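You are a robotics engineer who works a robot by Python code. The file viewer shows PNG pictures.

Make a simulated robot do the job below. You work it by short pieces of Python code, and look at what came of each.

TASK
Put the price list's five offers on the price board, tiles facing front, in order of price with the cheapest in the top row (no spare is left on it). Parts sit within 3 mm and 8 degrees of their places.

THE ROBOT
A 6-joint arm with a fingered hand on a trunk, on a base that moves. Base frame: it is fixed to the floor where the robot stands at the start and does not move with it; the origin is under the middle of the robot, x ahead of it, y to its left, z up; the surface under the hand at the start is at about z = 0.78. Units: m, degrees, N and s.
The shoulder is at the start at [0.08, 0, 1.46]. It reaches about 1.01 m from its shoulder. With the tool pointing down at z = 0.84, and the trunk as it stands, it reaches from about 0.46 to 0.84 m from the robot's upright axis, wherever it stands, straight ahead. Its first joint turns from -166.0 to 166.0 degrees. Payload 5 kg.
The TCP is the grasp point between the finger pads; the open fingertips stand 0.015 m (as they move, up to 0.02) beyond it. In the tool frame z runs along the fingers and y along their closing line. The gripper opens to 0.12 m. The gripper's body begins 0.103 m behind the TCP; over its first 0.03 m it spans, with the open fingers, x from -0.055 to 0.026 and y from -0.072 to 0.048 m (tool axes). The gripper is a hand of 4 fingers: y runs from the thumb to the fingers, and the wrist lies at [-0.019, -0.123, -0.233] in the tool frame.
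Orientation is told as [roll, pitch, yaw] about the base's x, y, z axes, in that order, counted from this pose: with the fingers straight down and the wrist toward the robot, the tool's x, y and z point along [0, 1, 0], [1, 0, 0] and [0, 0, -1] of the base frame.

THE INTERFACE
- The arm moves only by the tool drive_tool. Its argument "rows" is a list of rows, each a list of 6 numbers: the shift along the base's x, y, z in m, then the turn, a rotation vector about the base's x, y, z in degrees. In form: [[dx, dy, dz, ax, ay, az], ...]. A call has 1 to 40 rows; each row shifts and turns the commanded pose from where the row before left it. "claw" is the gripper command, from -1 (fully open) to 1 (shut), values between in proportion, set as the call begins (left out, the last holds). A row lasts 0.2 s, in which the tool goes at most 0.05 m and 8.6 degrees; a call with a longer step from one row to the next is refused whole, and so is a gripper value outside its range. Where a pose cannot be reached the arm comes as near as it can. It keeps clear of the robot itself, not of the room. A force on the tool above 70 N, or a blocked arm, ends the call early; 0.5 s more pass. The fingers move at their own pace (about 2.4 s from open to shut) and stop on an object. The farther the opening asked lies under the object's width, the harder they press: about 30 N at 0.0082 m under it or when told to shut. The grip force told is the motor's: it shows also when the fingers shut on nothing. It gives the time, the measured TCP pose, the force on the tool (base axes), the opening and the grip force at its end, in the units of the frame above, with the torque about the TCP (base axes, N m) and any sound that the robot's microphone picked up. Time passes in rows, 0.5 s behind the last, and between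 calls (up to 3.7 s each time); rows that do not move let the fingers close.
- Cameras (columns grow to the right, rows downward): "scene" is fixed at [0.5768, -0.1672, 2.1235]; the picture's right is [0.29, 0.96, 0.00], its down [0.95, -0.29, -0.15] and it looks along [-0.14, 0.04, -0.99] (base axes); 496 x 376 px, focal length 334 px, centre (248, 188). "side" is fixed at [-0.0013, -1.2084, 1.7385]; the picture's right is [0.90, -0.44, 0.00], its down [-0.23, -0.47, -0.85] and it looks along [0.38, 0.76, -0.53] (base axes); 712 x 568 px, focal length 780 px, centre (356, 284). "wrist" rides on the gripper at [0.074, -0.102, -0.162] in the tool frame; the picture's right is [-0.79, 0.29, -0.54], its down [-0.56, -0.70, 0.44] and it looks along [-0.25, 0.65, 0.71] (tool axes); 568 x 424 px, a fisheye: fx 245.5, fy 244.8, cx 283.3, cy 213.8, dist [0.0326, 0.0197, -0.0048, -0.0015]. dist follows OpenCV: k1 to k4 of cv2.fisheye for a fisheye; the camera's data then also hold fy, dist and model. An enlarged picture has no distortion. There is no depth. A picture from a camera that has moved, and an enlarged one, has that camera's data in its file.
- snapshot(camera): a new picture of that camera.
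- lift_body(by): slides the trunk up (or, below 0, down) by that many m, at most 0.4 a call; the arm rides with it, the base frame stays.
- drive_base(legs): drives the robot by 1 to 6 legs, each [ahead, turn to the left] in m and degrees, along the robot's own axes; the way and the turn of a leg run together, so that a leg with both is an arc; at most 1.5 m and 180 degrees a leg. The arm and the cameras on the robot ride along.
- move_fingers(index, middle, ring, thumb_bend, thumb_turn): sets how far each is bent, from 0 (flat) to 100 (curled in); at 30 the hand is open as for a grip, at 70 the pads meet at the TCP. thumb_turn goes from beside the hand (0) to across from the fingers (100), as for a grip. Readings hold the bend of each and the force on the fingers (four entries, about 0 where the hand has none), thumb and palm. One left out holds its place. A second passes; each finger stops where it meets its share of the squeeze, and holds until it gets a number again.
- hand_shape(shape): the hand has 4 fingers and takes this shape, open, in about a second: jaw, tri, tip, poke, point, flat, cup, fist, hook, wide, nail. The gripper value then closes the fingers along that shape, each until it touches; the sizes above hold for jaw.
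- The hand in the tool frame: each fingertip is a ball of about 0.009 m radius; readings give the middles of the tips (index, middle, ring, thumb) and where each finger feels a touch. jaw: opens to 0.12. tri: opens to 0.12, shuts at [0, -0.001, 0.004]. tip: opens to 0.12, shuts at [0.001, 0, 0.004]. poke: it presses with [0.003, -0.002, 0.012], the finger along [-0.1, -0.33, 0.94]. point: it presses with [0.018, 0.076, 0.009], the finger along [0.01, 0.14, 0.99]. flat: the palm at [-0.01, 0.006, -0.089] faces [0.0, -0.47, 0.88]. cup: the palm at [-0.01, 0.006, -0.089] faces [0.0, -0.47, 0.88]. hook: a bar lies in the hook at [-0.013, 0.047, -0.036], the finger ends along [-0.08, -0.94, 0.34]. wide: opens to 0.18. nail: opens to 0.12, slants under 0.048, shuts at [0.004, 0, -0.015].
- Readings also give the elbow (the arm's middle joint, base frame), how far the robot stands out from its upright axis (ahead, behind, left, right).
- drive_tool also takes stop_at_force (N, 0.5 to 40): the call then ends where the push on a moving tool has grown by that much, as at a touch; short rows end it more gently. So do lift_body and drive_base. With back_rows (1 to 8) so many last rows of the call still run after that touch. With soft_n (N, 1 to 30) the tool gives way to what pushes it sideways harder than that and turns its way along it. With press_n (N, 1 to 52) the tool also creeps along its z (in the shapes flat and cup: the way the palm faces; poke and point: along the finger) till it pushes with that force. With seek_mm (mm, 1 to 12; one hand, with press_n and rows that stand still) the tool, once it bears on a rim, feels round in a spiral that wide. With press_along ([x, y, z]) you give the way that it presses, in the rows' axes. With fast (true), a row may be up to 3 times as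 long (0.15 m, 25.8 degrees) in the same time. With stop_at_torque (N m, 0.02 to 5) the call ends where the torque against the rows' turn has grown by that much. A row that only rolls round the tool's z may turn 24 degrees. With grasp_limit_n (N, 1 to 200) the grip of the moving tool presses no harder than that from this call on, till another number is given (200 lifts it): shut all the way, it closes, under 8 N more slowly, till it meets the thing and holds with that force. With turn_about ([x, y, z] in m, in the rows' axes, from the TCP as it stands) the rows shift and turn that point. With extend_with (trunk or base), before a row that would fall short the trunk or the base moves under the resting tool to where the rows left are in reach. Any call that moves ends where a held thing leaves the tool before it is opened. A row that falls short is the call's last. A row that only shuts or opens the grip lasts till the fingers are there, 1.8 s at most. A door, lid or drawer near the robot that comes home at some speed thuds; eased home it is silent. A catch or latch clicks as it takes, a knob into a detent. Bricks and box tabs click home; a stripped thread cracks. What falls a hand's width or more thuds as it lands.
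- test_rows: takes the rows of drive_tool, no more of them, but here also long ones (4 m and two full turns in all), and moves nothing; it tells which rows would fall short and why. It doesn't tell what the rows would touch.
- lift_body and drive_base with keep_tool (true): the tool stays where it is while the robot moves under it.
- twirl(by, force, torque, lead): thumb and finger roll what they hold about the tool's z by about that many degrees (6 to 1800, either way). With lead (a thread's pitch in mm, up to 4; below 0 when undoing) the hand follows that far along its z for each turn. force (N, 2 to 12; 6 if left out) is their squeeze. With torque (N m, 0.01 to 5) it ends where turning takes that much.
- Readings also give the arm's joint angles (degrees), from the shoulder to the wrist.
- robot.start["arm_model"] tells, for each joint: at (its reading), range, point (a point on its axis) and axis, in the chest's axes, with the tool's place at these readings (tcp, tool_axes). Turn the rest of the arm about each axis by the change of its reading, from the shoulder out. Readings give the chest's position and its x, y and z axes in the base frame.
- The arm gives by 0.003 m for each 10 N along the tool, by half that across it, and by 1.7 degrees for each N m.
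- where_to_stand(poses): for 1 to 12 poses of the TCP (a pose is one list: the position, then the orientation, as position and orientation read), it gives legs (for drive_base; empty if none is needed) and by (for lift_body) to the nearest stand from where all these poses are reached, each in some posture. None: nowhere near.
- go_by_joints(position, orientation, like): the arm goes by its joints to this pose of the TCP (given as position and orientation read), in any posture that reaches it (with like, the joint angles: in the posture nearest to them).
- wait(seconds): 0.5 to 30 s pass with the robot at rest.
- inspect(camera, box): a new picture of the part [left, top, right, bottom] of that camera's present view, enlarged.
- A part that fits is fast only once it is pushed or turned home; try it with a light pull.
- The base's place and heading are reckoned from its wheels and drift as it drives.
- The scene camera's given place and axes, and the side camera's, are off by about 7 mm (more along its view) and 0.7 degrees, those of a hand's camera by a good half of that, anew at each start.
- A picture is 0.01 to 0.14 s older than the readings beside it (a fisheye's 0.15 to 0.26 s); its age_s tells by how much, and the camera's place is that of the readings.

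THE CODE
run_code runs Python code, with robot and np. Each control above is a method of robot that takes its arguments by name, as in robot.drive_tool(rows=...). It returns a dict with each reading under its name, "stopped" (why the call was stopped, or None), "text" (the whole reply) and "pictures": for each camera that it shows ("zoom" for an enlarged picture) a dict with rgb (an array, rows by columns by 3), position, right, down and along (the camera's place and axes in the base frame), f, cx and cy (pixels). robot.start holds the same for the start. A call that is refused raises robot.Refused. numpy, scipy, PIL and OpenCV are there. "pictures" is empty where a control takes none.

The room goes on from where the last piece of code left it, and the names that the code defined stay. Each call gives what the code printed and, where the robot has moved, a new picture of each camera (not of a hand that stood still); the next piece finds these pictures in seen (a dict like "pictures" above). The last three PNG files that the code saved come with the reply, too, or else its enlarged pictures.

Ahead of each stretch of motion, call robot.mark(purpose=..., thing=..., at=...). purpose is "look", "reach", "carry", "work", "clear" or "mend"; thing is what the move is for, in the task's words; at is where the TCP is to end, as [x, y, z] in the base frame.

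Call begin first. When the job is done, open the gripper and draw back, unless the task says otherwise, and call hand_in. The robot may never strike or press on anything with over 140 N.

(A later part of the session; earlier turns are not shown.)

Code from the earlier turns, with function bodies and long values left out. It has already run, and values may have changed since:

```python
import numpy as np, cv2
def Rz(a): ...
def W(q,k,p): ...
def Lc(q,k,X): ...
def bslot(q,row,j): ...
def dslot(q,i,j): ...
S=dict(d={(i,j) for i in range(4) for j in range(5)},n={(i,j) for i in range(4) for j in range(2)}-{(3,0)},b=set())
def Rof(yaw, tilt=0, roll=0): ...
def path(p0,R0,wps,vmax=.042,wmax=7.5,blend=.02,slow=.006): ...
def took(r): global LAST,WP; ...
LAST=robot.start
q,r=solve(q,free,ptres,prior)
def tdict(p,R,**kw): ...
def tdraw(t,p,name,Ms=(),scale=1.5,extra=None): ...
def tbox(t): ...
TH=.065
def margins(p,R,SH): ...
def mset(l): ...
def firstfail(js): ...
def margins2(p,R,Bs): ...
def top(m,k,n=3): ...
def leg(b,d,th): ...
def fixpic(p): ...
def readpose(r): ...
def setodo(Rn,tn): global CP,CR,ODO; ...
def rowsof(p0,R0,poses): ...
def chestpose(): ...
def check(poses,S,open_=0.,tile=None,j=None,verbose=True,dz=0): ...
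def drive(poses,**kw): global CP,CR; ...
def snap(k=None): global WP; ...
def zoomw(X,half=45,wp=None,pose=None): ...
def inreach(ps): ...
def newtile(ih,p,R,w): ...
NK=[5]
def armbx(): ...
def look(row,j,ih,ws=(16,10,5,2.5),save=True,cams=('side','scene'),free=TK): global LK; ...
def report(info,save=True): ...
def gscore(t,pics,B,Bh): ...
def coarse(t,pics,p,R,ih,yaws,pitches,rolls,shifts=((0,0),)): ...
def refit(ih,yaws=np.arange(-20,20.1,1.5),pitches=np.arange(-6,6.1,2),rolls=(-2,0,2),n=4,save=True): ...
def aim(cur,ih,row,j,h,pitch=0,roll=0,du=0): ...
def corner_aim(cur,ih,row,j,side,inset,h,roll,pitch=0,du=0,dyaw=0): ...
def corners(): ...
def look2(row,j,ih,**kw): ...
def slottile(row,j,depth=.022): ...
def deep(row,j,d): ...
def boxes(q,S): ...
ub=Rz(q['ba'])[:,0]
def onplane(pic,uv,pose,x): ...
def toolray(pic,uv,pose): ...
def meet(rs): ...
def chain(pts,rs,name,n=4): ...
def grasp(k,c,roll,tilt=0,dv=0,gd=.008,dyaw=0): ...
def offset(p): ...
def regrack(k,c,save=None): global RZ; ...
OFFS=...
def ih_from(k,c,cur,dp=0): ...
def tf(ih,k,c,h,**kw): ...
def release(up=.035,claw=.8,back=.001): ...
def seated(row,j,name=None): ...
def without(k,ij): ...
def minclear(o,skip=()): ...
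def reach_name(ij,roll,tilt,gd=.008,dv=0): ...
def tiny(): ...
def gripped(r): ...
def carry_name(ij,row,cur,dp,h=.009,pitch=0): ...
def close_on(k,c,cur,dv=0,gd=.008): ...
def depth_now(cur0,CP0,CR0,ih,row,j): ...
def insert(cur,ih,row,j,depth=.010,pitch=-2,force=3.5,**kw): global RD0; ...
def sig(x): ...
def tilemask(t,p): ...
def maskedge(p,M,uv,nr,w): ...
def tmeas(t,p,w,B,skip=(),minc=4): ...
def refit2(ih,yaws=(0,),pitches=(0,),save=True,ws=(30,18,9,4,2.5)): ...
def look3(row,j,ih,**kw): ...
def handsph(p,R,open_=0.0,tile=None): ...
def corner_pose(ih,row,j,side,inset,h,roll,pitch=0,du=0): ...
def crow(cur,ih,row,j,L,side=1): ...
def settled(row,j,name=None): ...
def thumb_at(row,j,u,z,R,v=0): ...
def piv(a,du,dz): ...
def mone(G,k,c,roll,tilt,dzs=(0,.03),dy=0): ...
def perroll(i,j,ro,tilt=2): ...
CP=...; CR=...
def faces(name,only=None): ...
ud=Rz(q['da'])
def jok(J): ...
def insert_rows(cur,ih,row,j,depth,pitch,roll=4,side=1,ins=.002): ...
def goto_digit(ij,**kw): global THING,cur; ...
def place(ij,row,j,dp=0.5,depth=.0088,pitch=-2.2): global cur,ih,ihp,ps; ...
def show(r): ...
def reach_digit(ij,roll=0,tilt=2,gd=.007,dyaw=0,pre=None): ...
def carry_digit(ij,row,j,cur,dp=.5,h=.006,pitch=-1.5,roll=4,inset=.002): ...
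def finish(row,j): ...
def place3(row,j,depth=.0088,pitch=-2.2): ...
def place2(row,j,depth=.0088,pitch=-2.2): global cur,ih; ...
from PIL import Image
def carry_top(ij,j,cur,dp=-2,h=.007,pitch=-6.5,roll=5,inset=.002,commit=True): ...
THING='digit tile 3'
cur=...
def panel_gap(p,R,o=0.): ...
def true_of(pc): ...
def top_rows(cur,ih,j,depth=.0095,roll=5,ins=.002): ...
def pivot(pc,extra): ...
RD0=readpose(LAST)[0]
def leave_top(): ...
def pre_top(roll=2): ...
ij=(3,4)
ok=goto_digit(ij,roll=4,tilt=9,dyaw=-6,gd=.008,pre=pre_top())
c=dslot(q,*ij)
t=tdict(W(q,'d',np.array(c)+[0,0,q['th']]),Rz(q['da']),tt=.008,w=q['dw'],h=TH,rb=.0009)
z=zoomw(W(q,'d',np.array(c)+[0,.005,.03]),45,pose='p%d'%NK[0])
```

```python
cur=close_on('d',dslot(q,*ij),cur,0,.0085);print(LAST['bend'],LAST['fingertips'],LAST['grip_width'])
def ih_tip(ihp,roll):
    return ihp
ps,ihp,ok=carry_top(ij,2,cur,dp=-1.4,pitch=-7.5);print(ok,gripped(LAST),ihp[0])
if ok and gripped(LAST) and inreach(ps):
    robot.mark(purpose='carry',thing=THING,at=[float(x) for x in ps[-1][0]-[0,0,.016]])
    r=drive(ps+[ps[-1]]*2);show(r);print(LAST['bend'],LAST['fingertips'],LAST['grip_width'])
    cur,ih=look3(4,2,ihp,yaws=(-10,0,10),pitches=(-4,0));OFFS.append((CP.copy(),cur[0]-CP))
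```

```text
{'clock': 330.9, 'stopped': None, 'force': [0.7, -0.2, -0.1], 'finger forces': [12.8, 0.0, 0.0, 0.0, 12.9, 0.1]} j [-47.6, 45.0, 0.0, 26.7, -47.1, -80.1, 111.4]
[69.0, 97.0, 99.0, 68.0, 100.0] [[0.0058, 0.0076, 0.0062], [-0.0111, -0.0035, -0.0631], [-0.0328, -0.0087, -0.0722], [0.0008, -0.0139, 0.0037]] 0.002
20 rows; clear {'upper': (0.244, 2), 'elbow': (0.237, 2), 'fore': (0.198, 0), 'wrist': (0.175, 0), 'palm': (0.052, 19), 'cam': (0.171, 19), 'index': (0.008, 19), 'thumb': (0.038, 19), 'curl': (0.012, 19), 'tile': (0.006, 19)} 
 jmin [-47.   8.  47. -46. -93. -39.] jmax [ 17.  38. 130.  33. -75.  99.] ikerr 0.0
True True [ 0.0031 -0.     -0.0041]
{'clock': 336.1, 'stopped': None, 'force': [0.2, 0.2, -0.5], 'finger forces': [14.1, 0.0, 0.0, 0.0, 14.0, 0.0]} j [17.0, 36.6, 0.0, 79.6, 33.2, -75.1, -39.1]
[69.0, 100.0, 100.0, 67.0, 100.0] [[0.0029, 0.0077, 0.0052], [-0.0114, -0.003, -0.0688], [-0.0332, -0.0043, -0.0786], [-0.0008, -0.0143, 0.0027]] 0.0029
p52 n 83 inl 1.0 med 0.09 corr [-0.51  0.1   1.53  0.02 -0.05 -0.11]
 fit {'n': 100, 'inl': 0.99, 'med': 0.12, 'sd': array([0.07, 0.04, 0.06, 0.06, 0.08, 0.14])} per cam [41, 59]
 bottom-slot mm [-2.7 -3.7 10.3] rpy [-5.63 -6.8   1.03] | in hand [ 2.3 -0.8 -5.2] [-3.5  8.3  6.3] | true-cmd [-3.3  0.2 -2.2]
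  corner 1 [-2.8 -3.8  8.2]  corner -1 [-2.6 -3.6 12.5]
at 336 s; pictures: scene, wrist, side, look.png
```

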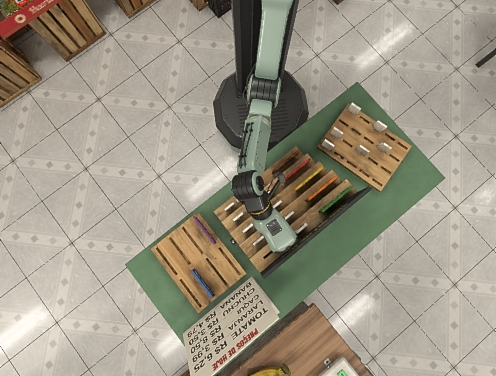

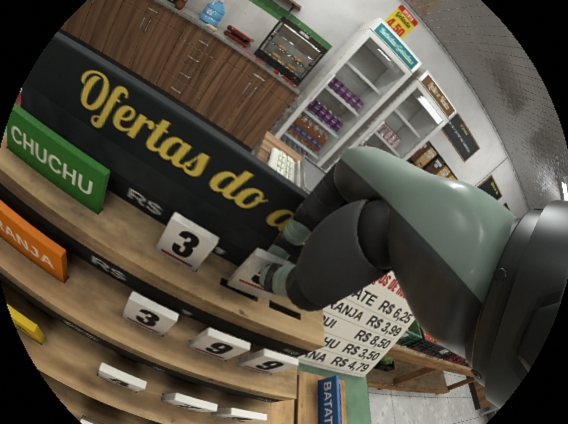

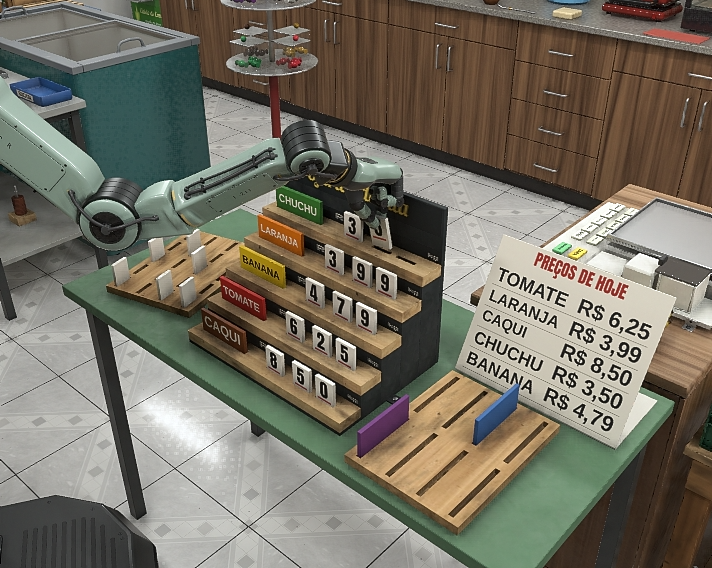

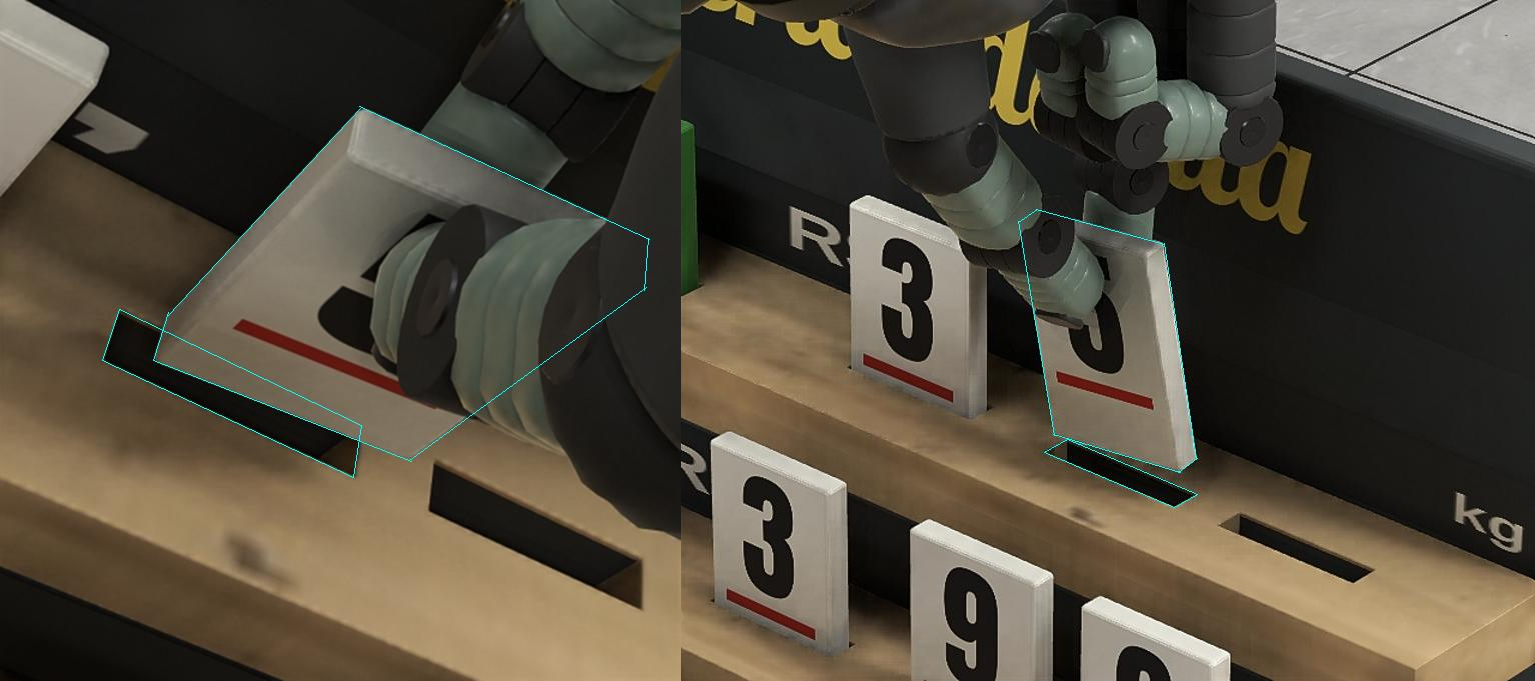

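```python
def set_top(j,index=68,extra=10):
    global RD0
    rows=top_rows(cur,ih,j);fin=[pivot(crow(cur,ih,4,j,[(0,-d,0,pi)])[0],ex) for d,pi,ex in[(.0105,-4.6,extra/2),(.011,-3,extra)]]
    g=[min(v[0] for v in panel_gap(*true_of(pc)).values()) for pc in rows+fin];print(np.round(g,4),panel_gap(*true_of(fin[-1]),.006).get('index'))
    if min(g)<.002 or not inreach(rows+fin): print('not run');return False
    r=drive(rows+fin+[fin[-1]],stop_at_force=3);show(r);print(r['touch'],r['bend'])
    x=settled(4,j,'s0.png')
    if r['stopped'] or x['z']>.0005 or abs(x['la'])>6.5: print('look first');return False
    robot.mark(purpose='clear',thing=THING,at=[float(v) for v in CP-ub*.02+[0,0,.033]])
    r=took(robot.move_fingers(index=index,thumb_bend=69));show(r);print(r['touch'],r['bend'],r['fingertips'])
    x=settled(4,j,'s1.png')
    return x['z']<-.006 and abs(x['la'])<2.5 and r['finger forces'][4]<1
ok=set_top(2);print(ok)
if ok: leave_top();S['b'].add((4,2));x=settled(4,2,'s2.png')
```

```text
[0.0075 0.0069 0.0064 0.0057 0.0047 0.004  0.006  0.0074] (np.float64(0.0026), np.float64(0.069))
{'clock': 338.4, 'stopped': None, 'force': [-1.5, -1.4, -0.3], 'finger forces': [14.8, 0.0, 0.0, 0.0, 16.5, 0.0]} j [19.3, 35.3, 0.0, 74.8, 42.6, -69.6, -42.3]
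[[0.002, 0.0013, 0.0035], None, None, [0.0012, -0.0062, 0.0049]] [69.0, 100.0, 100.0, 67.0, 100.0]
 tile (4, 2) u,v -0.0 0.3 depth 12.9 lean -6.0 yaw -0.2 [31, 0] 0.1
{'clock': 339.6, 'stopped': None, 'force': [-0.7, -1.1, 0.1], 'finger forces': [1.3, 0.0, 0.0, 0.0, 1.5, 0.0]} j [19.2, 35.3, 0.0, 74.7, 42.7, -69.4, -42.4]
[[0.0019, 0.0013, 0.0042], None, None, [0.0014, -0.0075, 0.0067]] [67.0, 100.0, 100.0, 68.0, 100.0] [[0.0028, 0.0084, 0.0062], [-0.0114, -0.003, -0.0688], [-0.0332, -0.0043, -0.0786], [0.0, -0.0147, 0.0048]]
 tile (4, 2) u,v -0.0 0.4 depth 12.3 lean -4.8 yaw -0.1 [31, 0] 0.16
False
at 340 s; pictures: scene, wrist, side, s0.png, s1.png
```

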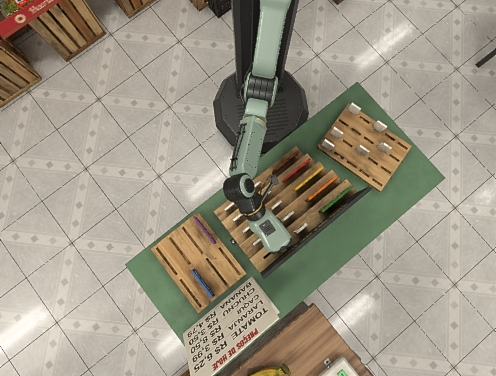

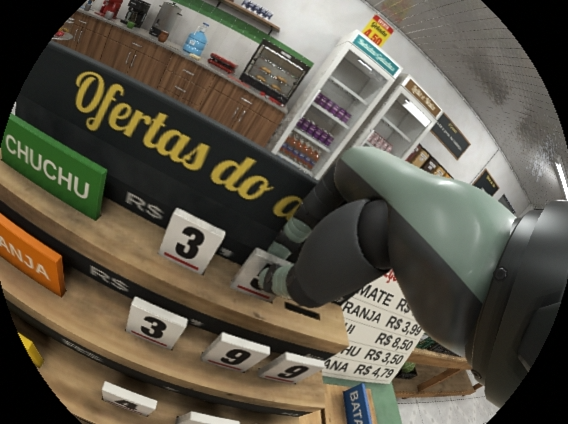

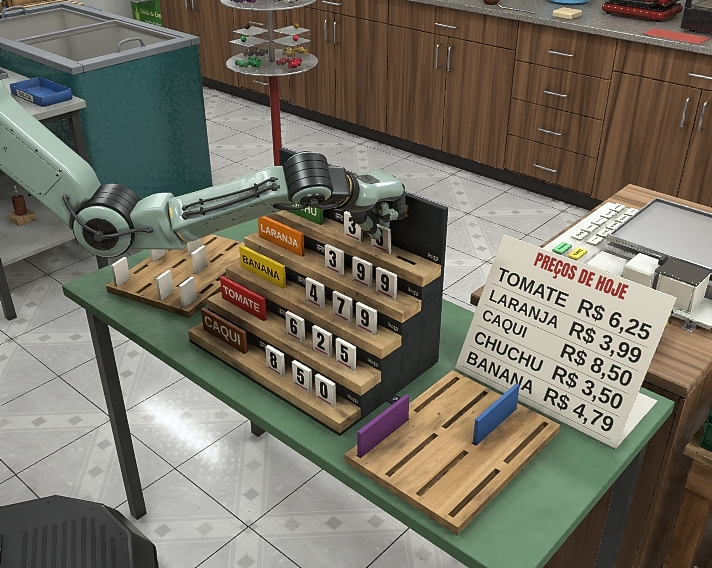

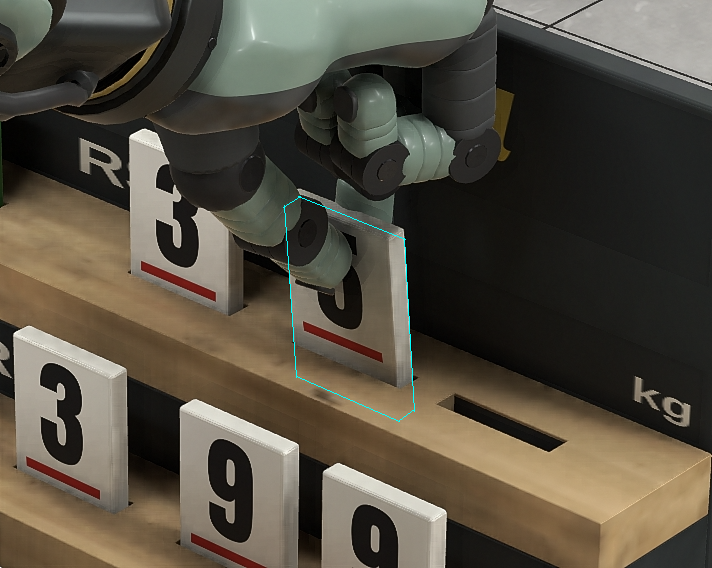

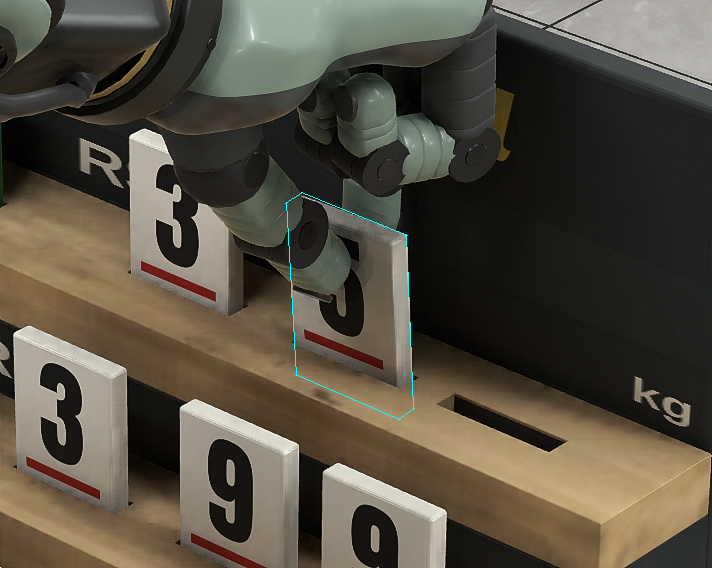

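```python
r=took(robot.move_fingers(index=66.5,thumb_bend=69.5));show(r);print(r['touch'],r['bend'],r['fingertips'])
x=settled(4,2,'s1.png')
if x['z']<-.006 and abs(x['la'])<2.5 and r['finger forces'][4]<1:
    leave_top();S['b'].add((4,2));x=settled(4,2,'s2.png')
```

```text
{'clock': 340.9, 'stopped': None, 'force': [-1.2, -2.2, -1.4], 'finger forces': [2.7, 0.0, 0.1, 0.0, 0.0, 0.0]} j [19.3, 35.2, 0.0, 74.8, 42.8, -69.4, -42.4]
[[0.009, 0.0365, -0.0074], None, None, None] [59.0, 100.0, 100.0, 68.0, 100.0] [[0.0078, 0.0215, 0.0077], [-0.0114, -0.003, -0.0688], [-0.0332, -0.0043, -0.0786], [-0.0026, -0.0169, 0.0049]]
 tile (4, 2) u,v -0.0 0.3 depth 15.2 lean 0.1 yaw 0.1 [27, 0] 0.13
{'clock': 342.2, 'stopped': None, 'force': [0.0, 0.1, -0.8], 'finger forces': [0.0, 0.0, 0.0, 0.0, 0.0, 0.0]} j [20.8, 34.9, 0.0, 81.2, 42.3, -74.8, -39.1]
 tile (4, 2) u,v -0.0 0.4 depth 15.3 lean 0.2 yaw -0.0 [46, 0] 0.09
at 342 s; pictures: scene, wrist, side, s1.png, s2.png
```

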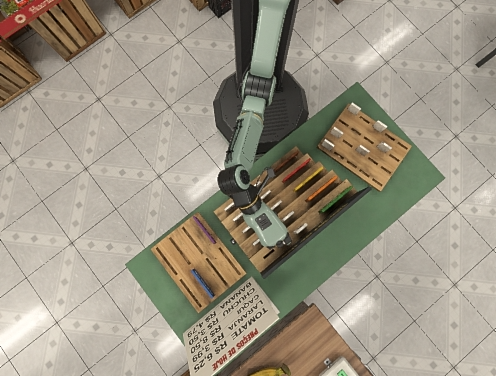

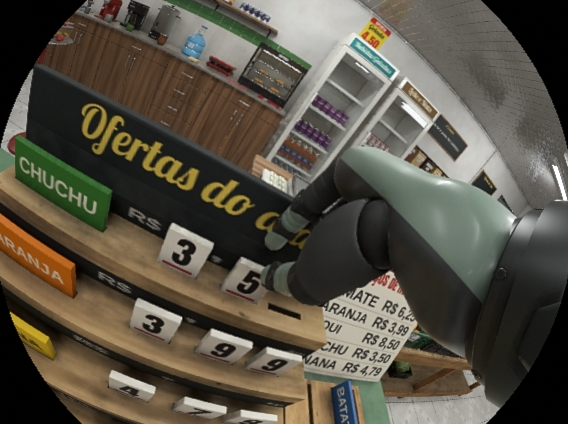

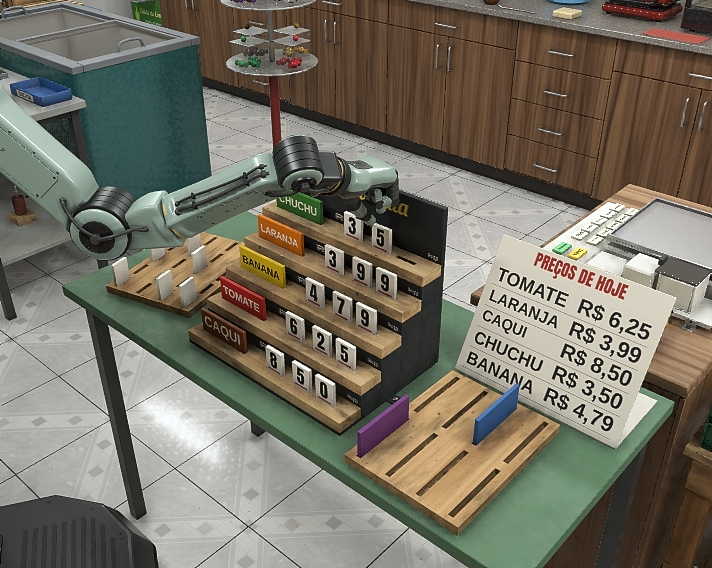

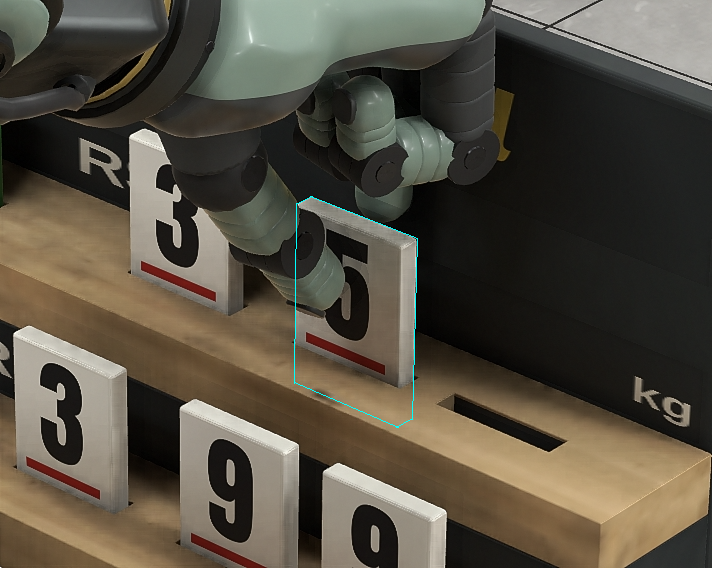

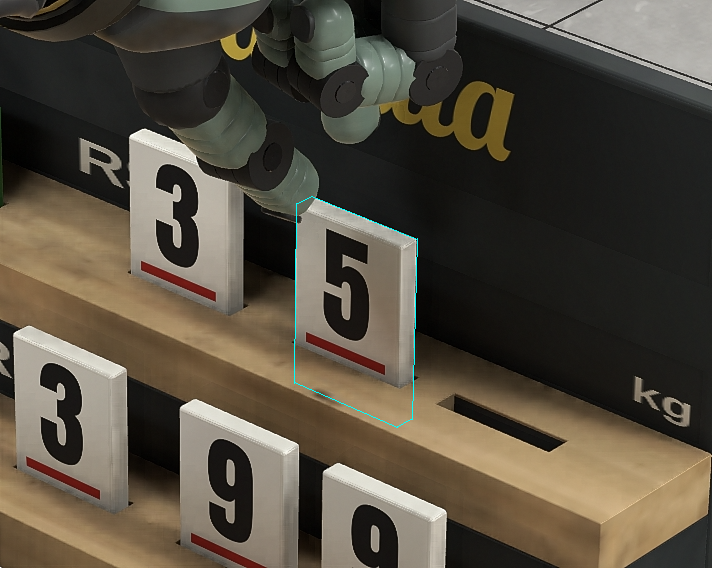

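```python
ij=(2,2)
def pre_top(roll=2):
    c=Lc(q,'b',CP)
    return [(W(q,'b',[.2,c[1]+.07,.283]),Rof(q['ba']-8,14,roll)),(W(q,'b',[.165,.34,.27]),Rof(q['ba']-18,7,roll)),(W(q,'b',[.14,.48,.235]),Rof(-20,4,roll))]
ok=goto_digit(ij,roll=2,tilt=9,dyaw=-6,gd=.008,pre=pre_top())
print(ok,LAST['shape'],LAST['bend'],LAST['fingertips'],LAST['grip_width'])
c=dslot(q,*ij);t=tdict(W(q,'d',np.array(c)+[0,0,q['th']]),Rz(q['da']),tt=.008,w=q['dw'],h=TH,rb=.0009)
z=zoomw(W(q,'d',np.array(c)+[0,.005,.03]),45,pose='p%d'%NK[0]);tdraw(t,z,'w1.png',(),1.2)
```

```text
21 rows; clear {'upper': (0.246, 19), 'elbow': (0.243, 4), 'fore': (0.15, 20), 'wrist': (0.137, 20), 'palm': (0.078, 0), 'cam': (0.142, 20), 'index': (0.019, 0), 'thumb': (0.033, 0), 'curl': (0.028, 0)} 
 jmin [ -55.    6.   71.  -46. -102.  -38.] jmax [ 20.  35. 128.  41. -75. 101.] ikerr 0.0
[ -98.  -99. -101. -102. -102. -102. -101. -100.]
{'clock': 346.9, 'stopped': None, 'force': [-0.4, 0.1, 0.1], 'finger forces': [0.0, 0.0, 0.0, 0.0, 0.1, 0.1]} j [-55.4, 19.6, 0.0, 71.6, -45.5, -100.9, 101.6]
p53 n 129 inl 0.87 med 0.61 corr [-3.61  0.91  1.6   0.16 -0.3  -0.04]
 pinch-slot mm [-3.4 -2.7 -7.6] true-cmd [-6.6  2.  -1. ] [ 0.04 -0.37 -0.03]
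True tip [61.0, 93.0, 95.0, 62.0, 100.0] [[0.0012, 0.0215, 0.0049], [-0.0121, -0.0042, -0.0557], [-0.0328, -0.0077, -0.0647], [-0.0005, -0.0235, 0.0044]] 0.0239
at 347 s; pictures: scene, wrist, side, w1.png
```

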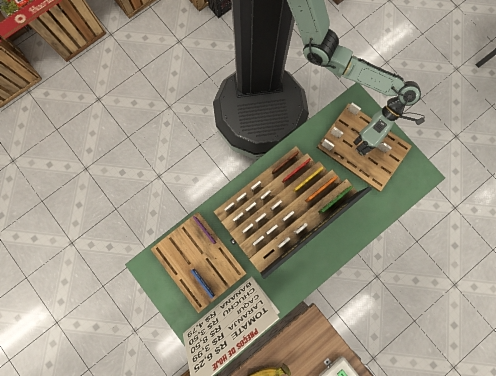

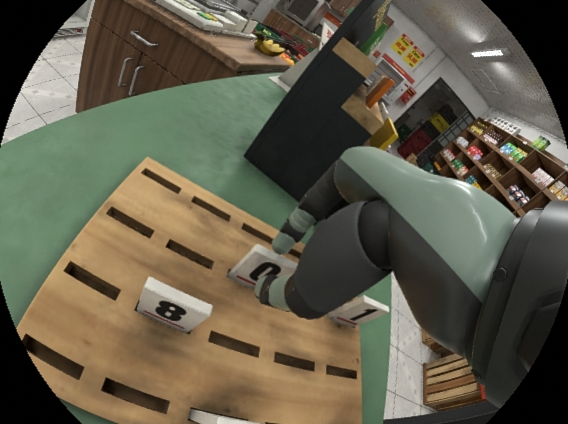

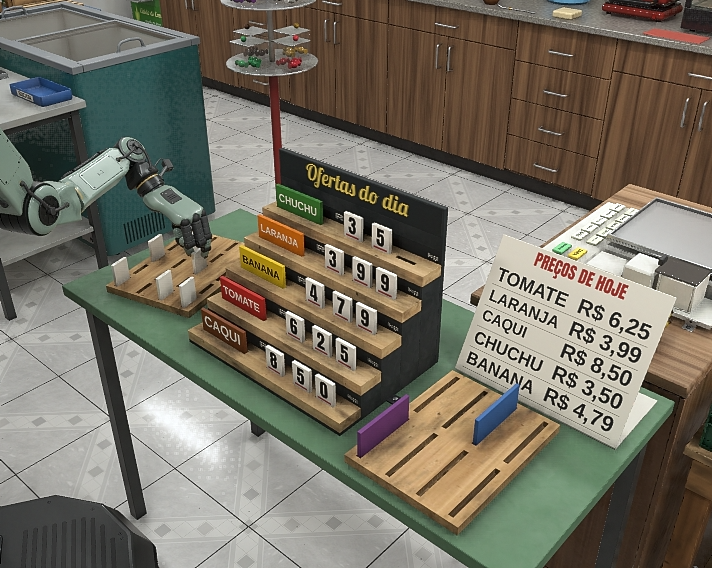

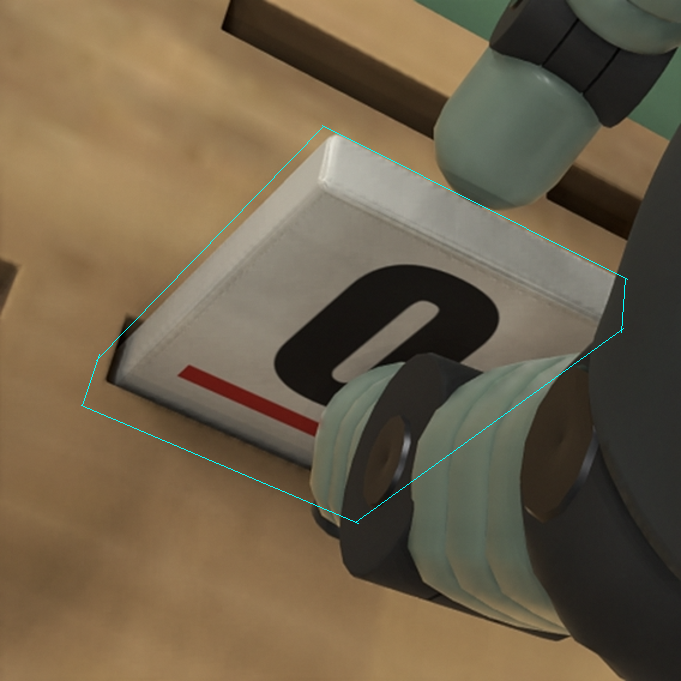

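```python
cur=(cur[0]+ud[:,1]*.0016+ud[:,0]*.0005,cur[1])
cur=close_on('d',dslot(q,*ij),cur,0,.0085);print(LAST['bend'],LAST['fingertips'],LAST['grip_width'])
ps,ihp,ok=carry_top(ij,3,cur,dp=-1.,pitch=-7.5);print(ok,gripped(LAST),ihp[0])
if ok and gripped(LAST) and inreach(ps):
    robot.mark(purpose='carry',thing=THING,at=[float(x) for x in ps[-1][0]-[0,0,.016]])
    r=drive(ps+[ps[-1]]*2);show(r);print(LAST['bend'],LAST['fingertips'],LAST['grip_width'])
    cur,ih=look3(4,3,ihp,yaws=(-10,0,10),pitches=(-4,0));OFFS.append((CP.copy(),cur[0]-CP))
```

```text
{'clock': 348.4, 'stopped': None, 'force': [0.7, 0.5, 0.7], 'finger forces': [12.3, 0.0, 0.1, 0.0, 12.5, 0.1]} j [-55.1, 19.6, 0.0, 71.6, -45.5, -100.6, 101.3]
[69.0, 95.0, 97.0, 68.0, 100.0] [[0.0023, 0.0097, 0.0051], [-0.0117, -0.0042, -0.0584], [-0.0335, -0.0086, -0.0689], [-0.0008, -0.0119, 0.0033]] 0.0038
20 rows; clear {'upper': (0.25, 0), 'elbow': (0.241, 12), 'fore': (0.171, 0), 'wrist': (0.179, 0), 'palm': (0.054, 19), 'cam': (0.171, 19), 'index': (0.009, 19), 'thumb': (0.03, 19), 'curl': (0.013, 19), 'tile': (0.006, 19)} 
 jmin [ -55.    7.   68.  -48. -104.  -46.] jmax [ 21.  42. 129.  36. -71.  93.] ikerr 0.0
True True [ 0.0027 -0.0001 -0.0033]
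{'clock': 353.3, 'stopped': None, 'force': [0.0, 0.2, -0.7], 'finger forces': [13.5, 0.0, 0.0, 0.0, 13.5, 0.0]} j [20.5, 42.5, 0.0, 68.3, 36.2, -71.1, -45.7]
[69.0, 100.0, 100.0, 69.0, 100.0] [[0.0034, 0.0101, 0.0046], [-0.0123, -0.0028, -0.0691], [-0.0348, -0.005, -0.0779], [0.0004, -0.0109, 0.0031]] 0.0033
p54 n 109 inl 1.0 med 0.19 corr [-0.7  -0.06  0.19  0.09  0.01 -0.06]
 fit {'n': 102, 'inl': 0.91, 'med': 0.1, 'sd': array([0.08, 0.04, 0.1 , 0.07, 0.1 , 0.2 ])} per cam [43, 59]
 bottom-slot mm [-0.8 -1.7 10. ] rpy [-4.99 -7.82  1.39] | in hand [ 3.5  0.1 -4. ] [-1.4  8.   7.1] | true-cmd [-4.  -1.  -2.1]
  corner 1 [-1.1 -1.8  8.1]  corner -1 [-0.6 -1.6 11.8]
at 353 s; pictures: scene, wrist, side, look.png
```

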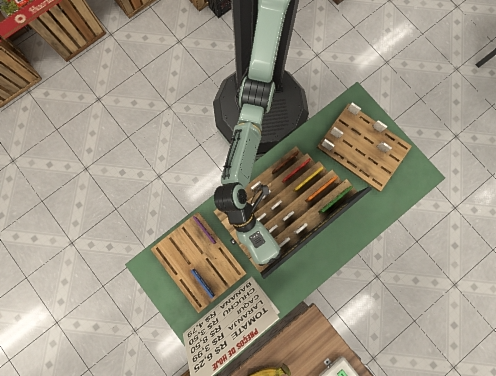

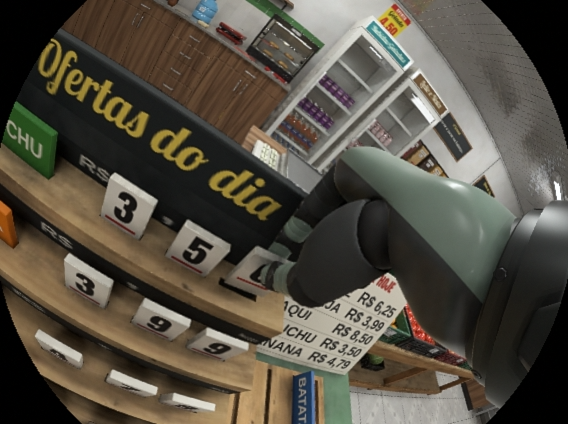

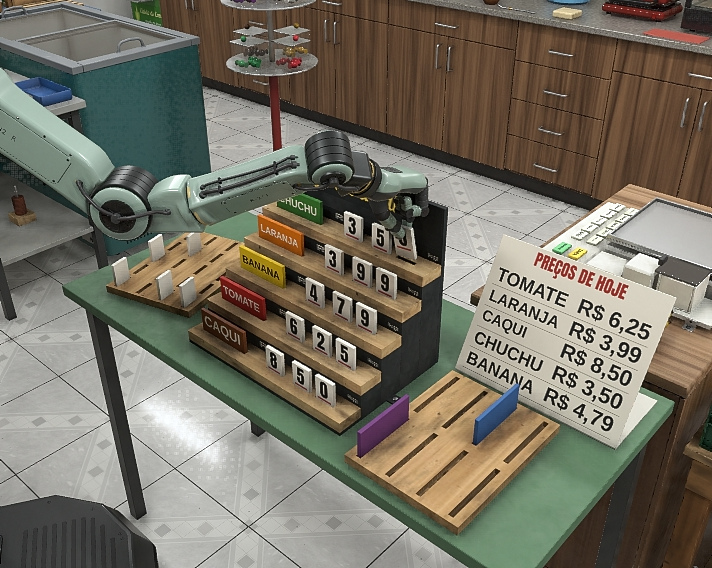

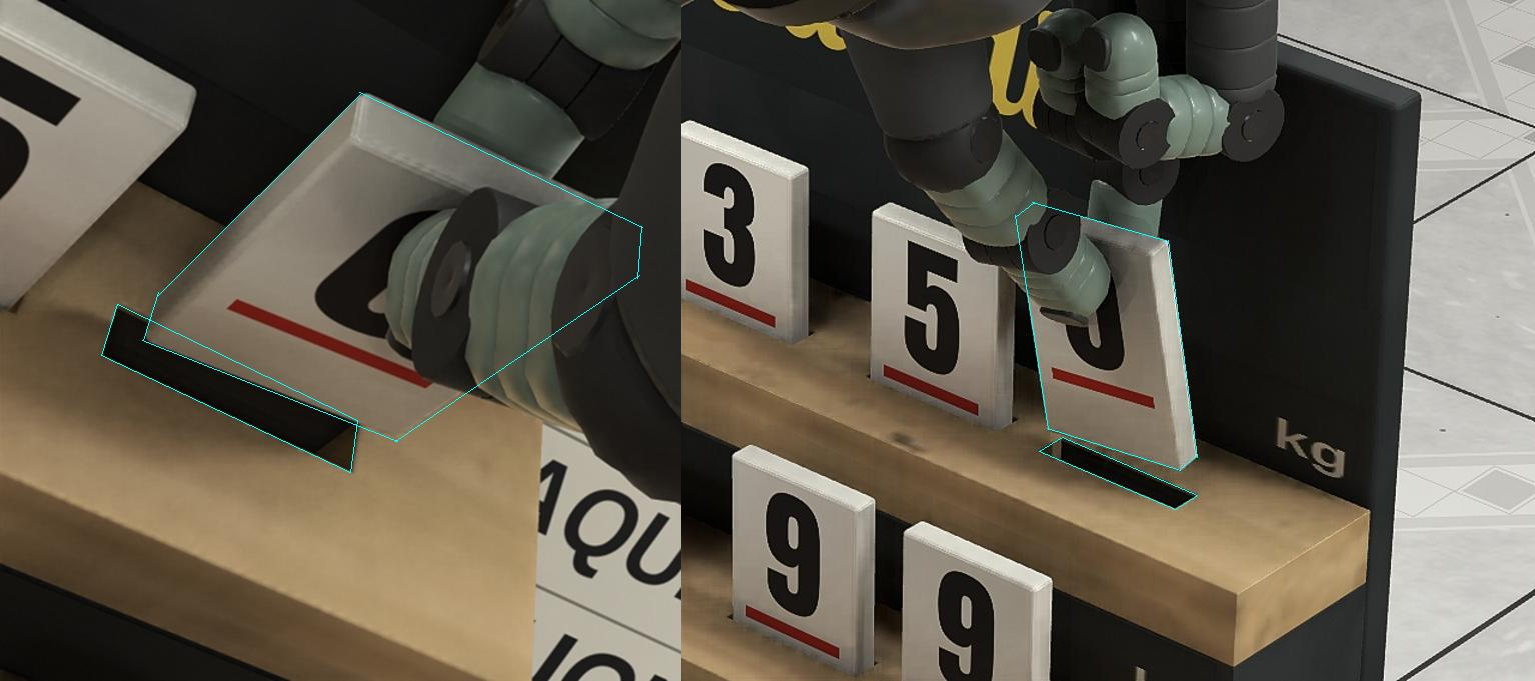

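```python
j=3;PIN=np.array([.0016,-.0008,.004])
rows=top_rows(cur,ih,j);fin=[pivot(crow(cur,ih,4,j,[(0,-d,0,pi)])[0],ex) for d,pi,ex in[(.0105,-3.6,5.2),(.011,-.8,10.5)]]
g=[min(v[0] for v in panel_gap(*true_of(pc),.001).values()) for pc in rows+fin];print(np.round(g,4))
if min(g)>.0035 and inreach(rows+fin):
    r=drive(rows+fin+[fin[-1]]*2,stop_at_force=3.2);show(r);print(r['touch'],r['bend'],r['fingertips'])
    x=settled(4,j,'s0.png')
```

```text
[0.008  0.0074 0.0069 0.0062 0.0052 0.0045 0.0048 0.0046]
{'clock': 355.5, 'stopped': None, 'force': [-2.2, -1.5, 1.0], 'finger forces': [14.2, 0.0, 0.0, 0.1, 16.2, 0.0]} j [21.5, 42.9, 0.0, 62.0, 41.8, -67.0, -47.4]
[[0.0014, 0.0052, 0.003], None, None, [0.0013, -0.0041, 0.0051]] [68.0, 100.0, 100.0, 69.0, 100.0] [[0.002, 0.0103, 0.0047], [-0.0123, -0.0028, -0.0691], [-0.0348, -0.005, -0.0779], [0.0004, -0.0109, 0.0031]]
 tile (4, 3) u,v -0.0 0.1 depth 10.7 lean -3.3 yaw -0.1 [31, 0] 0.02
at 356 s; pictures: scene, wrist, side, s0.png
```

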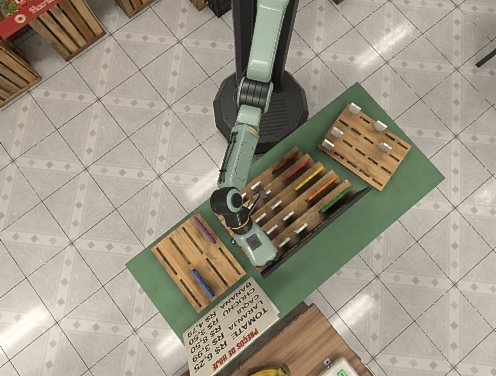

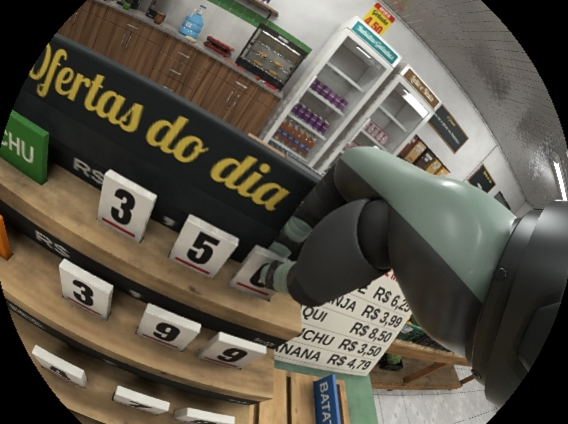

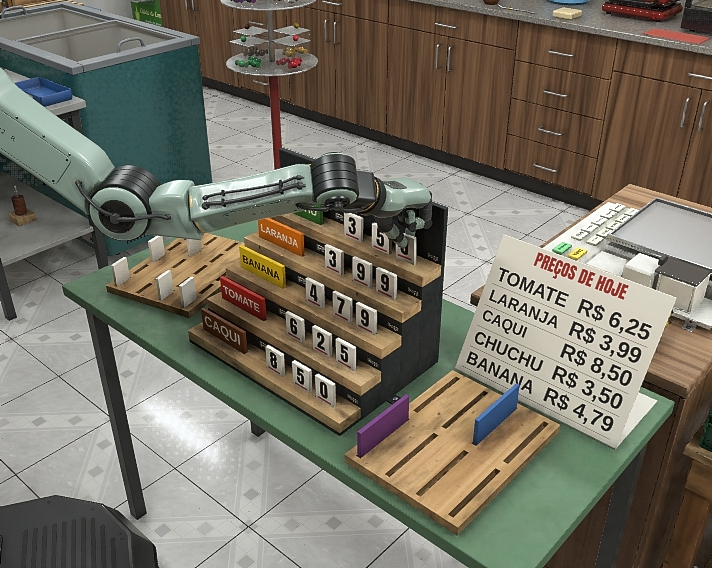

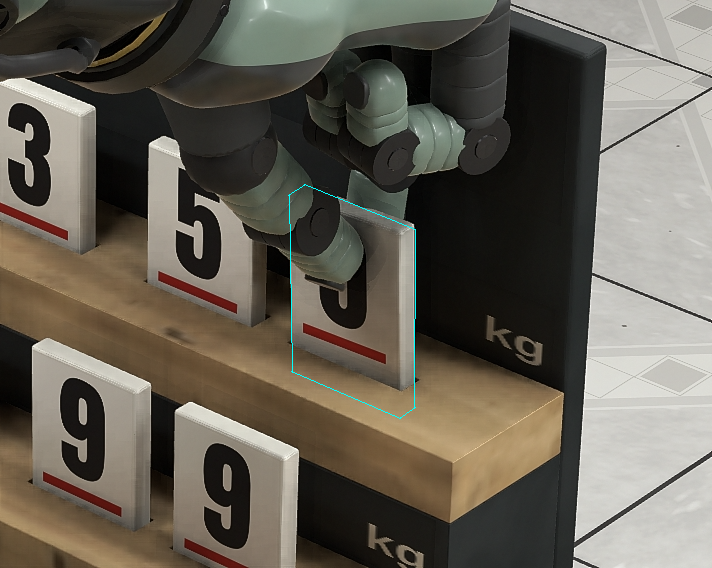

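```python
robot.mark(purpose='clear',thing=THING,at=[float(v) for v in CP-ub*.02+[0,0,.033]])
r=took(robot.move_fingers(thumb_bend=62));show(r);print(r['touch'],r['bend'],r['fingertips'])
x=settled(4,3,'s1.png')
```

```text
{'clock': 356.6, 'stopped': None, 'force': [0.0, -0.7, -0.1], 'finger forces': [0.0, 0.1, 0.1, 0.0, 0.0, 0.1]} j [21.4, 42.9, 0.0, 62.0, 42.0, -66.8, -47.5]
Traceback (most recent call last):
  File "code115", line 2, in <module>
    r=took(robot.move_fingers(thumb_bend=62));show(r);print(r['touch'],r['bend'],r['fingertips'])
                                                            ~^^^^^^^^^
KeyError: 'touch'
at 357 s; pictures: scene, wrist, side
```

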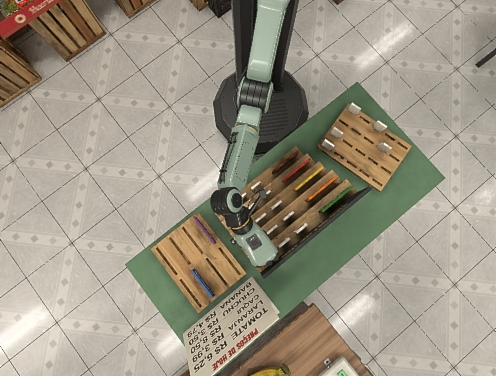

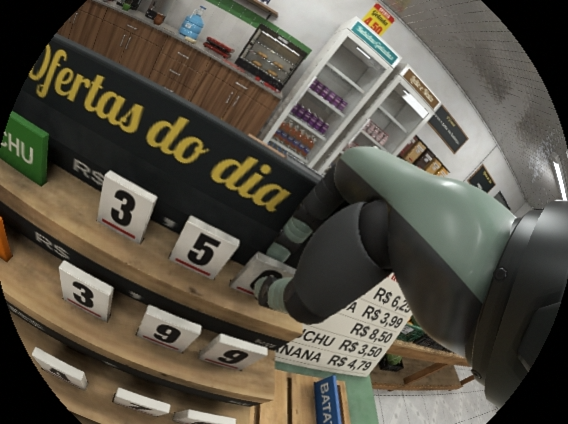

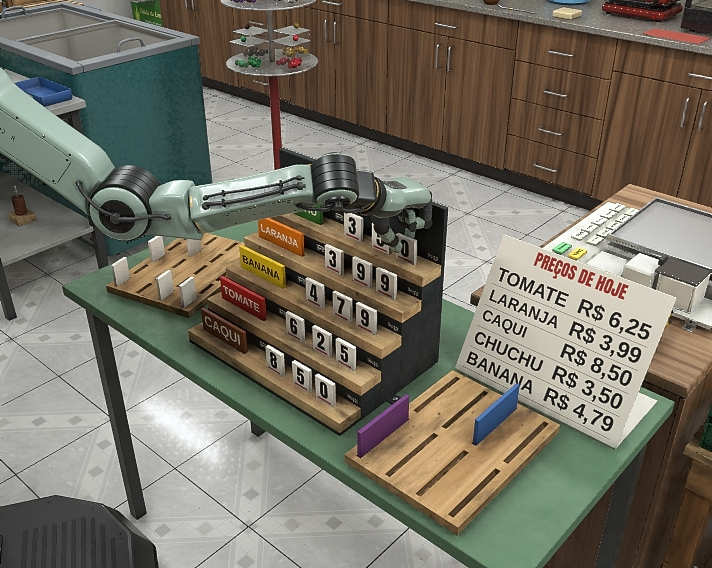

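```python
print(r['bend'],r['fingertips'])
x=settled(4,3,'s1.png')
tp=true_of((CP,CR));print([(Lc(q,'b',tp[0]+tp[1]@np.array(f))-bslot(q,4,3)[0]).round(4) for f in (r['fingertips'][0],r['fingertips'][3])])
```

```text
[68.0, 100.0, 100.0, 60.0, 100.0] [[0.0029, 0.0107, 0.0052], [-0.0123, -0.0028, -0.0691], [-0.0348, -0.005, -0.0779], [-0.0005, -0.0237, 0.0031]]
 tile (4, 3) u,v 0.0 -0.5 depth 14.9 lean -2.8 yaw -0.2 [27, 0] 0.09
[array([0.0028, 0.0016, 0.0682]), array([-0.031 ,  0.0015,  0.0608])]
at 357 s; pictures: s1.png
```

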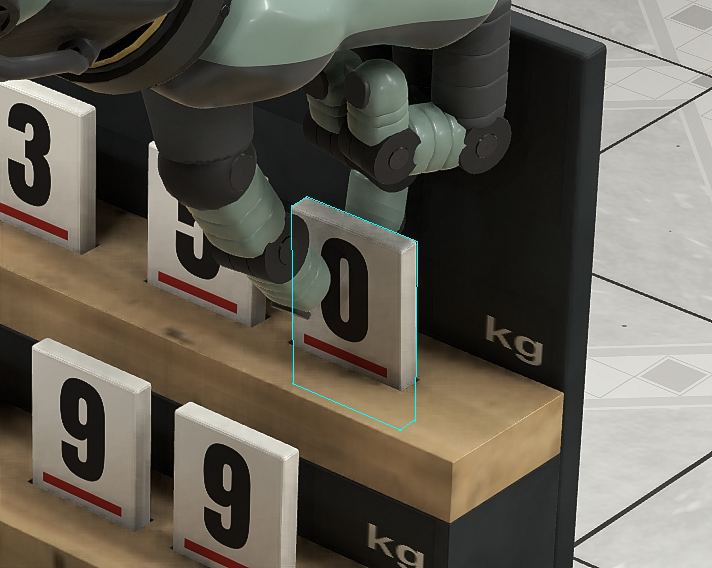

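```python
wp=[(CP+ub*.0004+[0,0,.006],CR),(CP+[0,0,.016],CR),(CP-ub*.02+[0,0,.036],CR)]
r=drive(path(CP,CR,wp,blend=.004,slow=.004));show(r)
S['b'].add((4,3));x=settled(4,3,'s2.png')
end=(W(q,'b',[.05,.13,.35]),Rof(q['ba']-12,6,0))
ps=path(CP,CR,[(W(q,'b',[.17,.08,.32]),Rof(q['ba']-8,16,0)),end],blend=.03);o,J,e=check(ps[2:],S,.056);print(inreach(ps),jok(J))
```

```text
{'clock': 357.8, 'stopped': None, 'force': [0.7, 0.4, -0.3], 'finger forces': [0.0, 0.0, 0.0, 0.0, 0.0, 0.0]} j [22.9, 42.0, 0.0, 69.7, 41.1, -72.8, -43.7]
 tile (4, 3) u,v 0.0 -0.8 depth 14.5 lean 0.1 yaw -0.0 [51, 0] 0.18
8 rows; clear {'upper': (0.295, 0), 'elbow': (0.271, 1), 'fore': (0.269, 0), 'wrist': (0.264, 0), 'palm': (0.11, 0), 'cam': (0.23, 0), 'index': (0.009, 0), 'thumb': (0.087, 0), 'curl': (0.062, 0)} 
 jmin [  24.   32.   80.   32. -108.  -40.] jmax [ 29.  39. 111.  38. -79. -29.] ikerr 0.0
True True
at 358 s; pictures: scene, wrist, side, s2.png
```

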